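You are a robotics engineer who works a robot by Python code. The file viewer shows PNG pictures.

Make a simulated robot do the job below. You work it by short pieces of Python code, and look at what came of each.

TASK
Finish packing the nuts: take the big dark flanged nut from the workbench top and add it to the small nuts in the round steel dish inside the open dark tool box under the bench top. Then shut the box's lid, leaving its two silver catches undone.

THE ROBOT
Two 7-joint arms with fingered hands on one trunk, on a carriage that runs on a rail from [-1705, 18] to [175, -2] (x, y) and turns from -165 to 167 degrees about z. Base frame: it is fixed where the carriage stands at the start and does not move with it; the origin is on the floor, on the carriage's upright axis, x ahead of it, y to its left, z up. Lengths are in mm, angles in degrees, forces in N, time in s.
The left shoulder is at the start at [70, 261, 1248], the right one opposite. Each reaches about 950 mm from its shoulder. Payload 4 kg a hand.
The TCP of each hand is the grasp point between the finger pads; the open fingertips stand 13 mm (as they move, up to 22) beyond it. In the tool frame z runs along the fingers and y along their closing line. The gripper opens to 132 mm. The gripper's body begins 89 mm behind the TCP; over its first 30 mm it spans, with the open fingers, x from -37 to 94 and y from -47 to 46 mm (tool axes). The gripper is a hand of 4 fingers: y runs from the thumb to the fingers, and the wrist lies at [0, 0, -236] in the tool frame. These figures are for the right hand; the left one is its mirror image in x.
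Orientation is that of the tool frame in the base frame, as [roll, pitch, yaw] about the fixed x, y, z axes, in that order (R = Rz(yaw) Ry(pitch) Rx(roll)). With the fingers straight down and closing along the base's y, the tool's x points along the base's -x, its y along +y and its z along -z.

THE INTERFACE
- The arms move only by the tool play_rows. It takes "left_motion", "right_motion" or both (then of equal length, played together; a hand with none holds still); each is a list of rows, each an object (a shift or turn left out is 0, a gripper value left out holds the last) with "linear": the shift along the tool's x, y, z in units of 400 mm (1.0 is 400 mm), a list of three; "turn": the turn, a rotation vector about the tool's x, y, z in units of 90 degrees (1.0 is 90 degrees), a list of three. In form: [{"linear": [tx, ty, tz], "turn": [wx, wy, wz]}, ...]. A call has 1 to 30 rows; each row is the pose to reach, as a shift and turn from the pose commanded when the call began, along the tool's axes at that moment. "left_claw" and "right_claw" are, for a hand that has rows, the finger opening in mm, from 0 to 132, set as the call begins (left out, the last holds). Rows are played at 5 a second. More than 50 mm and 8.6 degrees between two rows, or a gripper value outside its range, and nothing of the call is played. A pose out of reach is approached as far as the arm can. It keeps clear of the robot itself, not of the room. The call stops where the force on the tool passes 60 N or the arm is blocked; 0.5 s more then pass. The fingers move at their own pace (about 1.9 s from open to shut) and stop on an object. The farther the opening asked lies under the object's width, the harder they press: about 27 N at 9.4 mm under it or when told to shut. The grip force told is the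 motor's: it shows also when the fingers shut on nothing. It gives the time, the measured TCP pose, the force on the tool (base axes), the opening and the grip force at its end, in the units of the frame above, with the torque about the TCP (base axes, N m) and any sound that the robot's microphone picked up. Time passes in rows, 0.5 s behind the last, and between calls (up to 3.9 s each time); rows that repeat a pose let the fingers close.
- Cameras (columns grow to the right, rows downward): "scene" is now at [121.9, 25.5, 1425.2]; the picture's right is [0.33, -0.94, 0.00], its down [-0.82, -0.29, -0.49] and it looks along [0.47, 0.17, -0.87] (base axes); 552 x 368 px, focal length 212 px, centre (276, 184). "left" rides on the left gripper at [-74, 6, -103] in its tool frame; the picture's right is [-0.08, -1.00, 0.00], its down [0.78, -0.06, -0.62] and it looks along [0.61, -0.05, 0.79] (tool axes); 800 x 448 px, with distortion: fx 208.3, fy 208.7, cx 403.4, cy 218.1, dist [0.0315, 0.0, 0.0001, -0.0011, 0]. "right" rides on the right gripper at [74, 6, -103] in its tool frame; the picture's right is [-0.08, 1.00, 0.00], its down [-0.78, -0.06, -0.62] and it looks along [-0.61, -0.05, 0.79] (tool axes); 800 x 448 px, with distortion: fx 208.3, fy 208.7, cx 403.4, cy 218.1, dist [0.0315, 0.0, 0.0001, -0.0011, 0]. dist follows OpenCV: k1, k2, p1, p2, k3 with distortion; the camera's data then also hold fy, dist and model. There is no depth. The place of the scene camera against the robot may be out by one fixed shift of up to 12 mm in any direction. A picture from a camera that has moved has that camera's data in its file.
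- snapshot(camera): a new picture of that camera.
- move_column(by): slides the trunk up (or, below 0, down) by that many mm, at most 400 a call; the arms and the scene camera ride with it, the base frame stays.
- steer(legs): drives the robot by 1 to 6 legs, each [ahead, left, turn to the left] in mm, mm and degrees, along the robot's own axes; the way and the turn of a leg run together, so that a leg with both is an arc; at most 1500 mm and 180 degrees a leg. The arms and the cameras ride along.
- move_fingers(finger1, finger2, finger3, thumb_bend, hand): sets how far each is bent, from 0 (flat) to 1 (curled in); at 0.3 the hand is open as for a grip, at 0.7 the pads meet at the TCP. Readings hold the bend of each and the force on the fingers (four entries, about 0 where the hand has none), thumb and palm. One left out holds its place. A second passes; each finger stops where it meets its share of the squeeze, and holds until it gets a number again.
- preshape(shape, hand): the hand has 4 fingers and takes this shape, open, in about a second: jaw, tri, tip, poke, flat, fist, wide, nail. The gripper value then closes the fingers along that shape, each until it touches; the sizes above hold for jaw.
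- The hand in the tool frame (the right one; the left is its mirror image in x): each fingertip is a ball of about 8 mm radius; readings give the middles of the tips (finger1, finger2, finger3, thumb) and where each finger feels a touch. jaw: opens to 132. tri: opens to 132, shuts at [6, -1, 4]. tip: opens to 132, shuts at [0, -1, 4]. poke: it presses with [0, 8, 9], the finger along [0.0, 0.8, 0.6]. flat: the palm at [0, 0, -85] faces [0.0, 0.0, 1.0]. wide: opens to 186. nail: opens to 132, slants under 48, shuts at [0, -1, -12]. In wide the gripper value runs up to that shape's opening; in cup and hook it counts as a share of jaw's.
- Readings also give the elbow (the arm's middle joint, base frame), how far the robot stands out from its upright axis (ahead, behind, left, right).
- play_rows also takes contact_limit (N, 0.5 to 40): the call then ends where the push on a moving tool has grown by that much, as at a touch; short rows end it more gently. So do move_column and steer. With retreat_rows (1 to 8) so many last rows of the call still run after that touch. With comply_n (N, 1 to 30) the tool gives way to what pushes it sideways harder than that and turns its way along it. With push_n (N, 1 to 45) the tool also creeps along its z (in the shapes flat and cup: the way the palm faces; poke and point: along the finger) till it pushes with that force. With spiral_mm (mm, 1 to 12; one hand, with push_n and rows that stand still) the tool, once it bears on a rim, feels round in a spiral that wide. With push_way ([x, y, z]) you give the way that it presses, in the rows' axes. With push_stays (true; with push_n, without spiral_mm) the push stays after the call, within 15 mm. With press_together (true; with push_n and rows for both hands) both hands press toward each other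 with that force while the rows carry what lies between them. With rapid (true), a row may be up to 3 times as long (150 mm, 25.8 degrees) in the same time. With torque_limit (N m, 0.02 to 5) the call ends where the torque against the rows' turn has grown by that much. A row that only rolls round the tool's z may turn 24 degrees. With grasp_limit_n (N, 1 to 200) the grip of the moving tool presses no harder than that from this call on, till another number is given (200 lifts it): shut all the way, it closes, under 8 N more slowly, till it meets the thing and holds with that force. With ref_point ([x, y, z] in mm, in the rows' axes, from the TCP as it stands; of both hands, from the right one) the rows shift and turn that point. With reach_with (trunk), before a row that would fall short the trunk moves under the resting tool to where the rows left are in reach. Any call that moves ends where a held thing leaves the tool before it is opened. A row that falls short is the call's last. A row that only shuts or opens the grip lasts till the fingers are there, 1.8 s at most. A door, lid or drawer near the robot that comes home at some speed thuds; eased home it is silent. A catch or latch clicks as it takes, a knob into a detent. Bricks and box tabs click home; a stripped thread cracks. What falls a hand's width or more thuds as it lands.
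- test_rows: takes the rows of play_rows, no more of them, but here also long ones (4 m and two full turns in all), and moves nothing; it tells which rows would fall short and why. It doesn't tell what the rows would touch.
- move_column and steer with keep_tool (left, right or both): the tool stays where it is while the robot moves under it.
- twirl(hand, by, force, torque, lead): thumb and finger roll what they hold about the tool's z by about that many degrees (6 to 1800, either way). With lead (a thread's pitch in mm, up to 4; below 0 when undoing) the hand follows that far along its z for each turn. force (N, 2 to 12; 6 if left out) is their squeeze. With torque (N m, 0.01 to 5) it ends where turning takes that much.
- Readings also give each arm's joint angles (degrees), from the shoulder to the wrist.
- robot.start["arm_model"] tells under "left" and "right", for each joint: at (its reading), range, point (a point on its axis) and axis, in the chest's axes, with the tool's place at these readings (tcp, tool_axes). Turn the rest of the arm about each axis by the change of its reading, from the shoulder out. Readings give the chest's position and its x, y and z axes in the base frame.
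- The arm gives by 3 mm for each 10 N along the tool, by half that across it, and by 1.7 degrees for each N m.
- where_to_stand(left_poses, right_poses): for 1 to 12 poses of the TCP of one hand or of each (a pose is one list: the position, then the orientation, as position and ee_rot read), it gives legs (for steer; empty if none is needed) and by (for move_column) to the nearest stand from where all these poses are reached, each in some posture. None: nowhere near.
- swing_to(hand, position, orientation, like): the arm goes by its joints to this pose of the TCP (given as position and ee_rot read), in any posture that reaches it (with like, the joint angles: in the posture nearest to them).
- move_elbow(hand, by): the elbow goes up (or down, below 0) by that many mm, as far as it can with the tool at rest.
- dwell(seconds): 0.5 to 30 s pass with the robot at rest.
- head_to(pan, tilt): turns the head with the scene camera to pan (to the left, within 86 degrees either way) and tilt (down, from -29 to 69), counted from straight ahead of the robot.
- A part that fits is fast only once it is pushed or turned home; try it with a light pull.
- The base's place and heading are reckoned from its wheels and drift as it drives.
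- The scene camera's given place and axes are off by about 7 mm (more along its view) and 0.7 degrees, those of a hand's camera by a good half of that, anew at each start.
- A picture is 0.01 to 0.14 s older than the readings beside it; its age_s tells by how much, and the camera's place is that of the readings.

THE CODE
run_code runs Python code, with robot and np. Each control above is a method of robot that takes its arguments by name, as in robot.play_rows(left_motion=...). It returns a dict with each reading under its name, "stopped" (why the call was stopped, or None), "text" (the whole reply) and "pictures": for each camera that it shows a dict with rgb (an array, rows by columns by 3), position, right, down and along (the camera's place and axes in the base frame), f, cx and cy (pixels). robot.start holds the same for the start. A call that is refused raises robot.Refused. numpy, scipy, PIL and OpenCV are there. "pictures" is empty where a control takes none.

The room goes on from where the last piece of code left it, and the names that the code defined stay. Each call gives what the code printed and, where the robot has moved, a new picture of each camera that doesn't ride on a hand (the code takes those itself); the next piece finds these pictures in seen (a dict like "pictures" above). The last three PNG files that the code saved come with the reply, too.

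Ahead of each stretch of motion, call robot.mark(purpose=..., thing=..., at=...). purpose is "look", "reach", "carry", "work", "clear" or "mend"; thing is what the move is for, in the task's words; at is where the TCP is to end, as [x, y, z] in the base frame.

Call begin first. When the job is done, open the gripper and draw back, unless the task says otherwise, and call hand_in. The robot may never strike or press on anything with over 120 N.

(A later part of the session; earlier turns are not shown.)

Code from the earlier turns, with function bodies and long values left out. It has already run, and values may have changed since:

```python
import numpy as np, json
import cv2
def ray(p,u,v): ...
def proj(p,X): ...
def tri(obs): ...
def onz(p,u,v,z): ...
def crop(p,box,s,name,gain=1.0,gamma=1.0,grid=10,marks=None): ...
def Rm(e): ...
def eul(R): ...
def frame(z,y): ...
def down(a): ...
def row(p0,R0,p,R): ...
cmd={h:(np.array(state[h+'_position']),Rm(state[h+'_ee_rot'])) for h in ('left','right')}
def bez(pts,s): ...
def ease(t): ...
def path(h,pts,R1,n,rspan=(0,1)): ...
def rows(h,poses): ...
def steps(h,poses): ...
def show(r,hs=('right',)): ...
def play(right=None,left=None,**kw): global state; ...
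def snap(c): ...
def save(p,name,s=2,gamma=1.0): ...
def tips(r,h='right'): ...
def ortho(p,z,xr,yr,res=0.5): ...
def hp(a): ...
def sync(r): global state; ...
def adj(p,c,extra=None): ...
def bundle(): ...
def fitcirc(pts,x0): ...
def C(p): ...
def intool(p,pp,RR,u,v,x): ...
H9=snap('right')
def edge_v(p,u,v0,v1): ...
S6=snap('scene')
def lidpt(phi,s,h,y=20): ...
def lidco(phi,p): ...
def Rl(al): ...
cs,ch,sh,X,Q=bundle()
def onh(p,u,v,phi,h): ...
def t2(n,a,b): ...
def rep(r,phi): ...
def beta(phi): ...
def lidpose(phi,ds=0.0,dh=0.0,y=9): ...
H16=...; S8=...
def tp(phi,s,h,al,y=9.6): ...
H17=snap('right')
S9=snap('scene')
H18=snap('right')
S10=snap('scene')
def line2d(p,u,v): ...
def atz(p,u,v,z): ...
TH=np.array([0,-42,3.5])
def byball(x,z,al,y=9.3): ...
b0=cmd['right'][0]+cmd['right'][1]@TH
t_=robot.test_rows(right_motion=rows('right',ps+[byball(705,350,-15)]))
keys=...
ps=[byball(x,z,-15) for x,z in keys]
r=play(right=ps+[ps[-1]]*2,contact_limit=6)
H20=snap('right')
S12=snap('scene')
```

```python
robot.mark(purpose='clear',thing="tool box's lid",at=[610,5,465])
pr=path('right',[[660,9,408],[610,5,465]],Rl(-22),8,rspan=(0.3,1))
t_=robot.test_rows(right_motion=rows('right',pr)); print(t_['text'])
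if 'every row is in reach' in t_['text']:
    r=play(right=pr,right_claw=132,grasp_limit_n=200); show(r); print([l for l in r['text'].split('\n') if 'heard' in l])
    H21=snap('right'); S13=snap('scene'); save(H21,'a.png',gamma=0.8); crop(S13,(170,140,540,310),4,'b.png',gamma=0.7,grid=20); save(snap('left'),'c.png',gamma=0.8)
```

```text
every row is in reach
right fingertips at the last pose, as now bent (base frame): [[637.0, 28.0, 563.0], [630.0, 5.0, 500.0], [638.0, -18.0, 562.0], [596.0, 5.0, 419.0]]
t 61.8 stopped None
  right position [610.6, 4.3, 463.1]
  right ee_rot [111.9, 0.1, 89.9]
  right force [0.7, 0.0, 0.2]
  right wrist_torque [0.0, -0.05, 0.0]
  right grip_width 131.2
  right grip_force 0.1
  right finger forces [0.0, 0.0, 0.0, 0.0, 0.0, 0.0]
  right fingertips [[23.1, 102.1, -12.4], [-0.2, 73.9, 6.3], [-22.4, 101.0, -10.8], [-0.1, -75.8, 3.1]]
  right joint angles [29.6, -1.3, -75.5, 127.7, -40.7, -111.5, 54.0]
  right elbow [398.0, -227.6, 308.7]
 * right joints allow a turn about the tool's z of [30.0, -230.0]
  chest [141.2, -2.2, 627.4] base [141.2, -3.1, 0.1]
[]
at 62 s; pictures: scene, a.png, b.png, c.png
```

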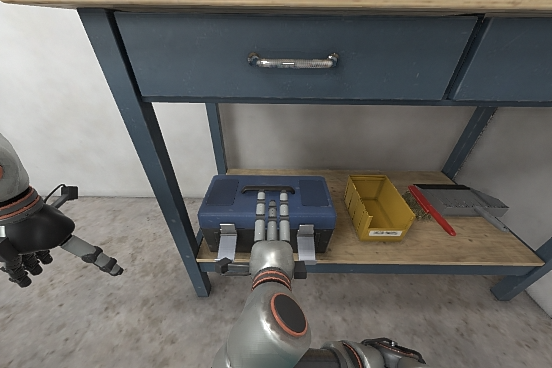

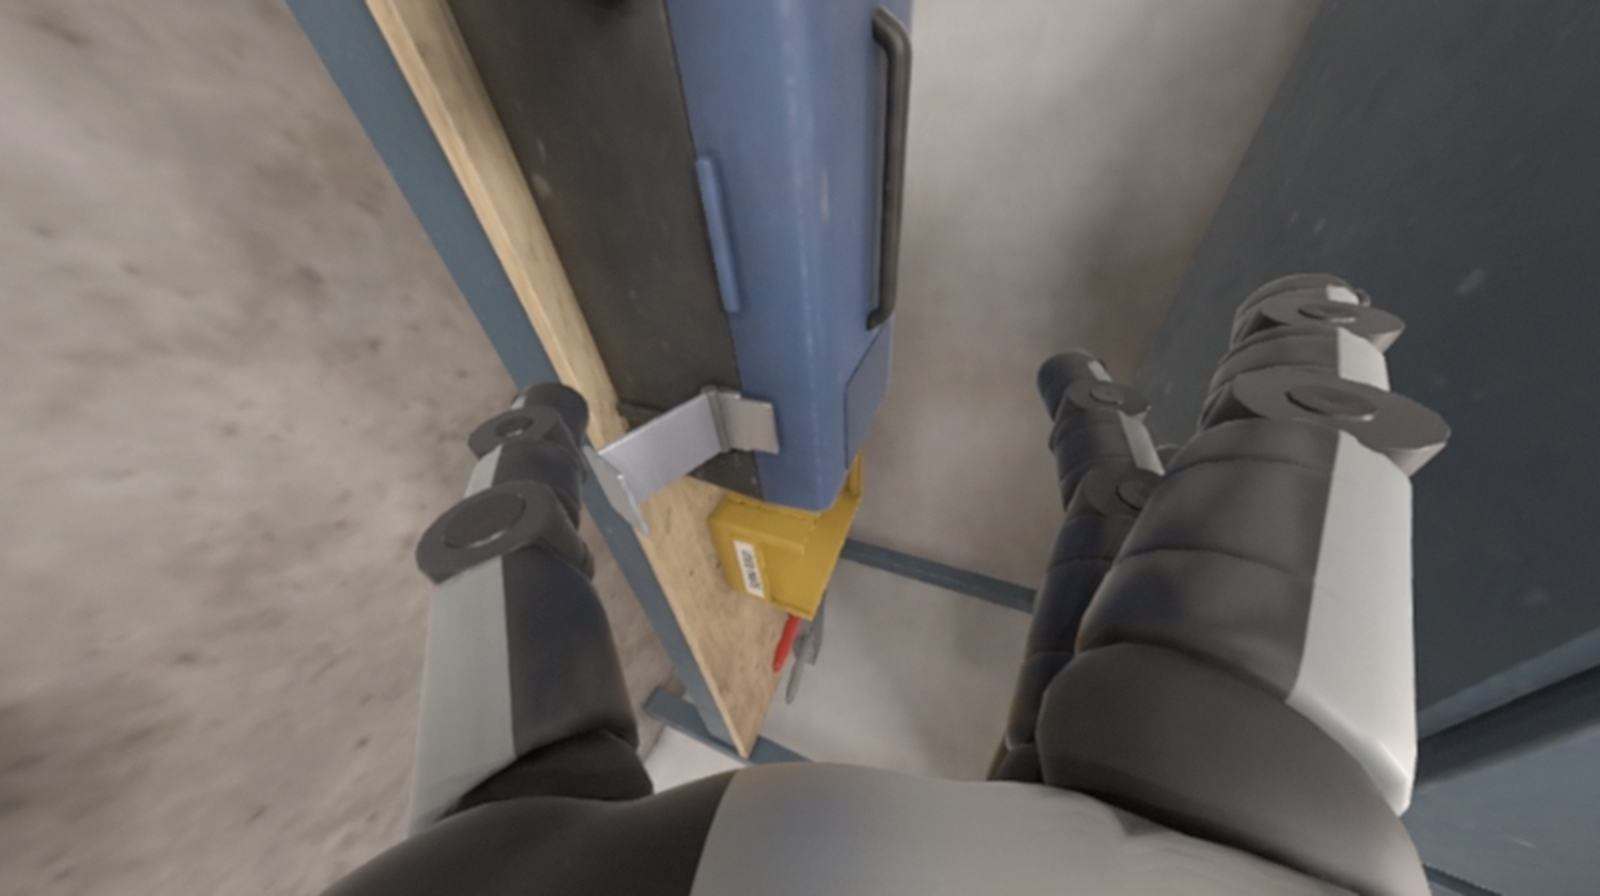

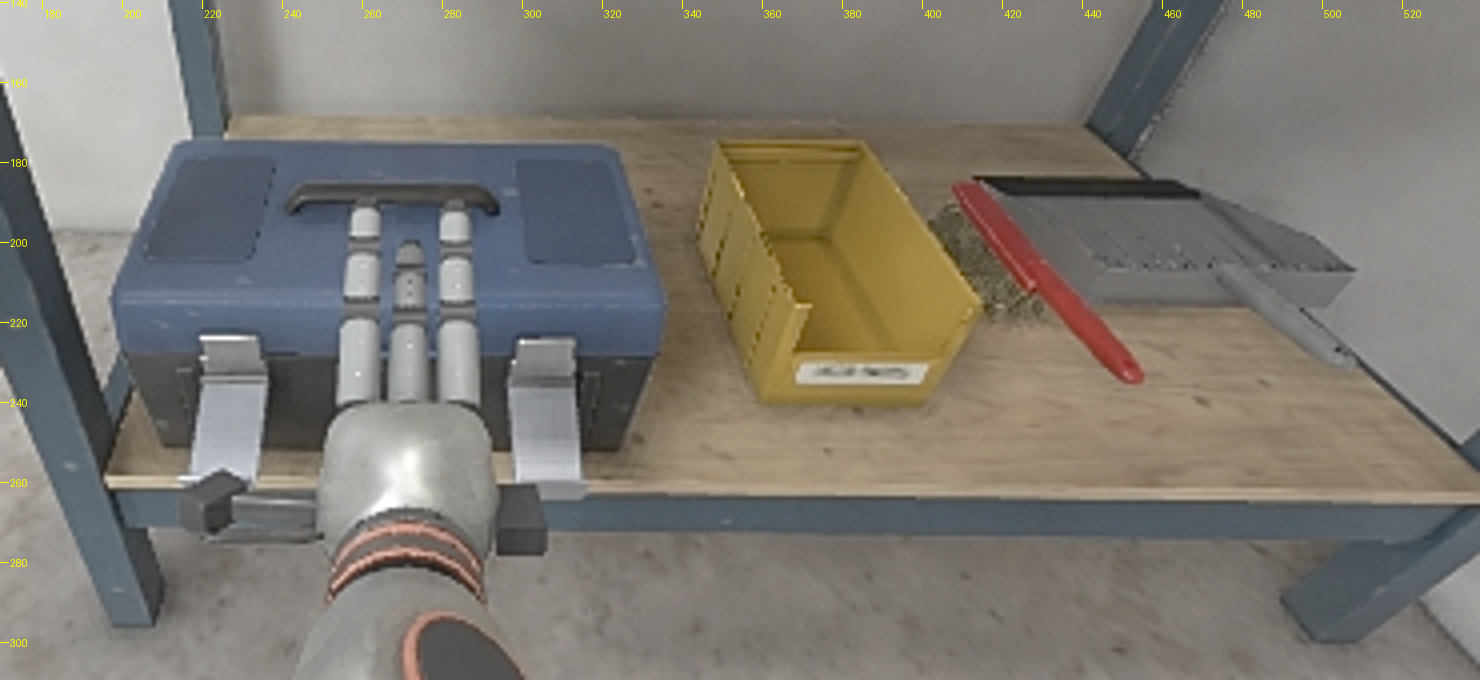

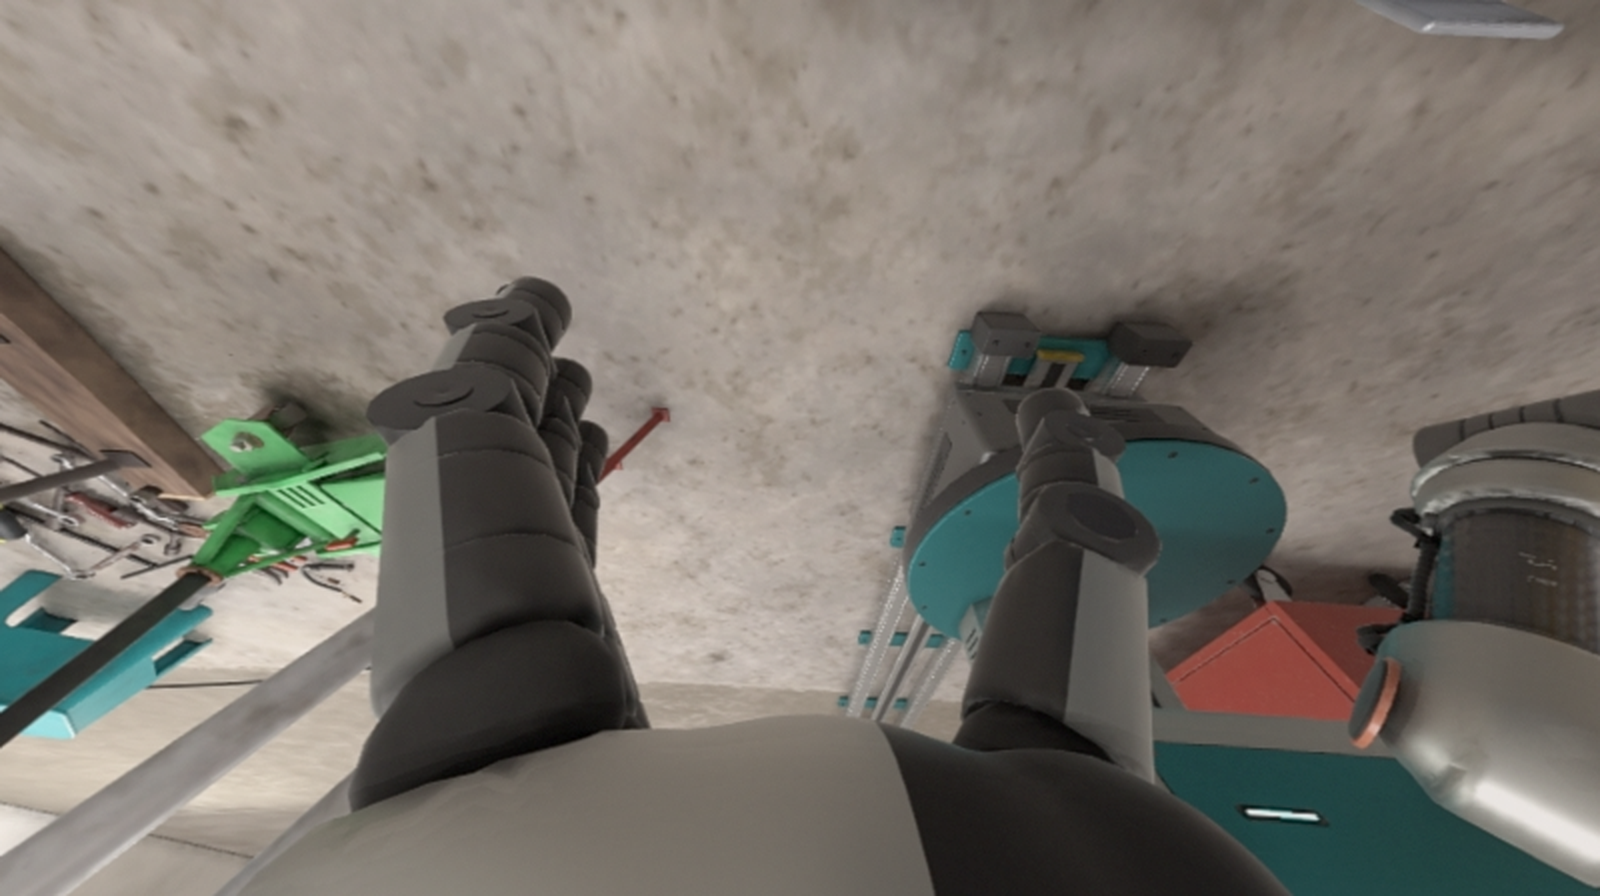

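Request:
hand_in()

```text
Handed in.
```

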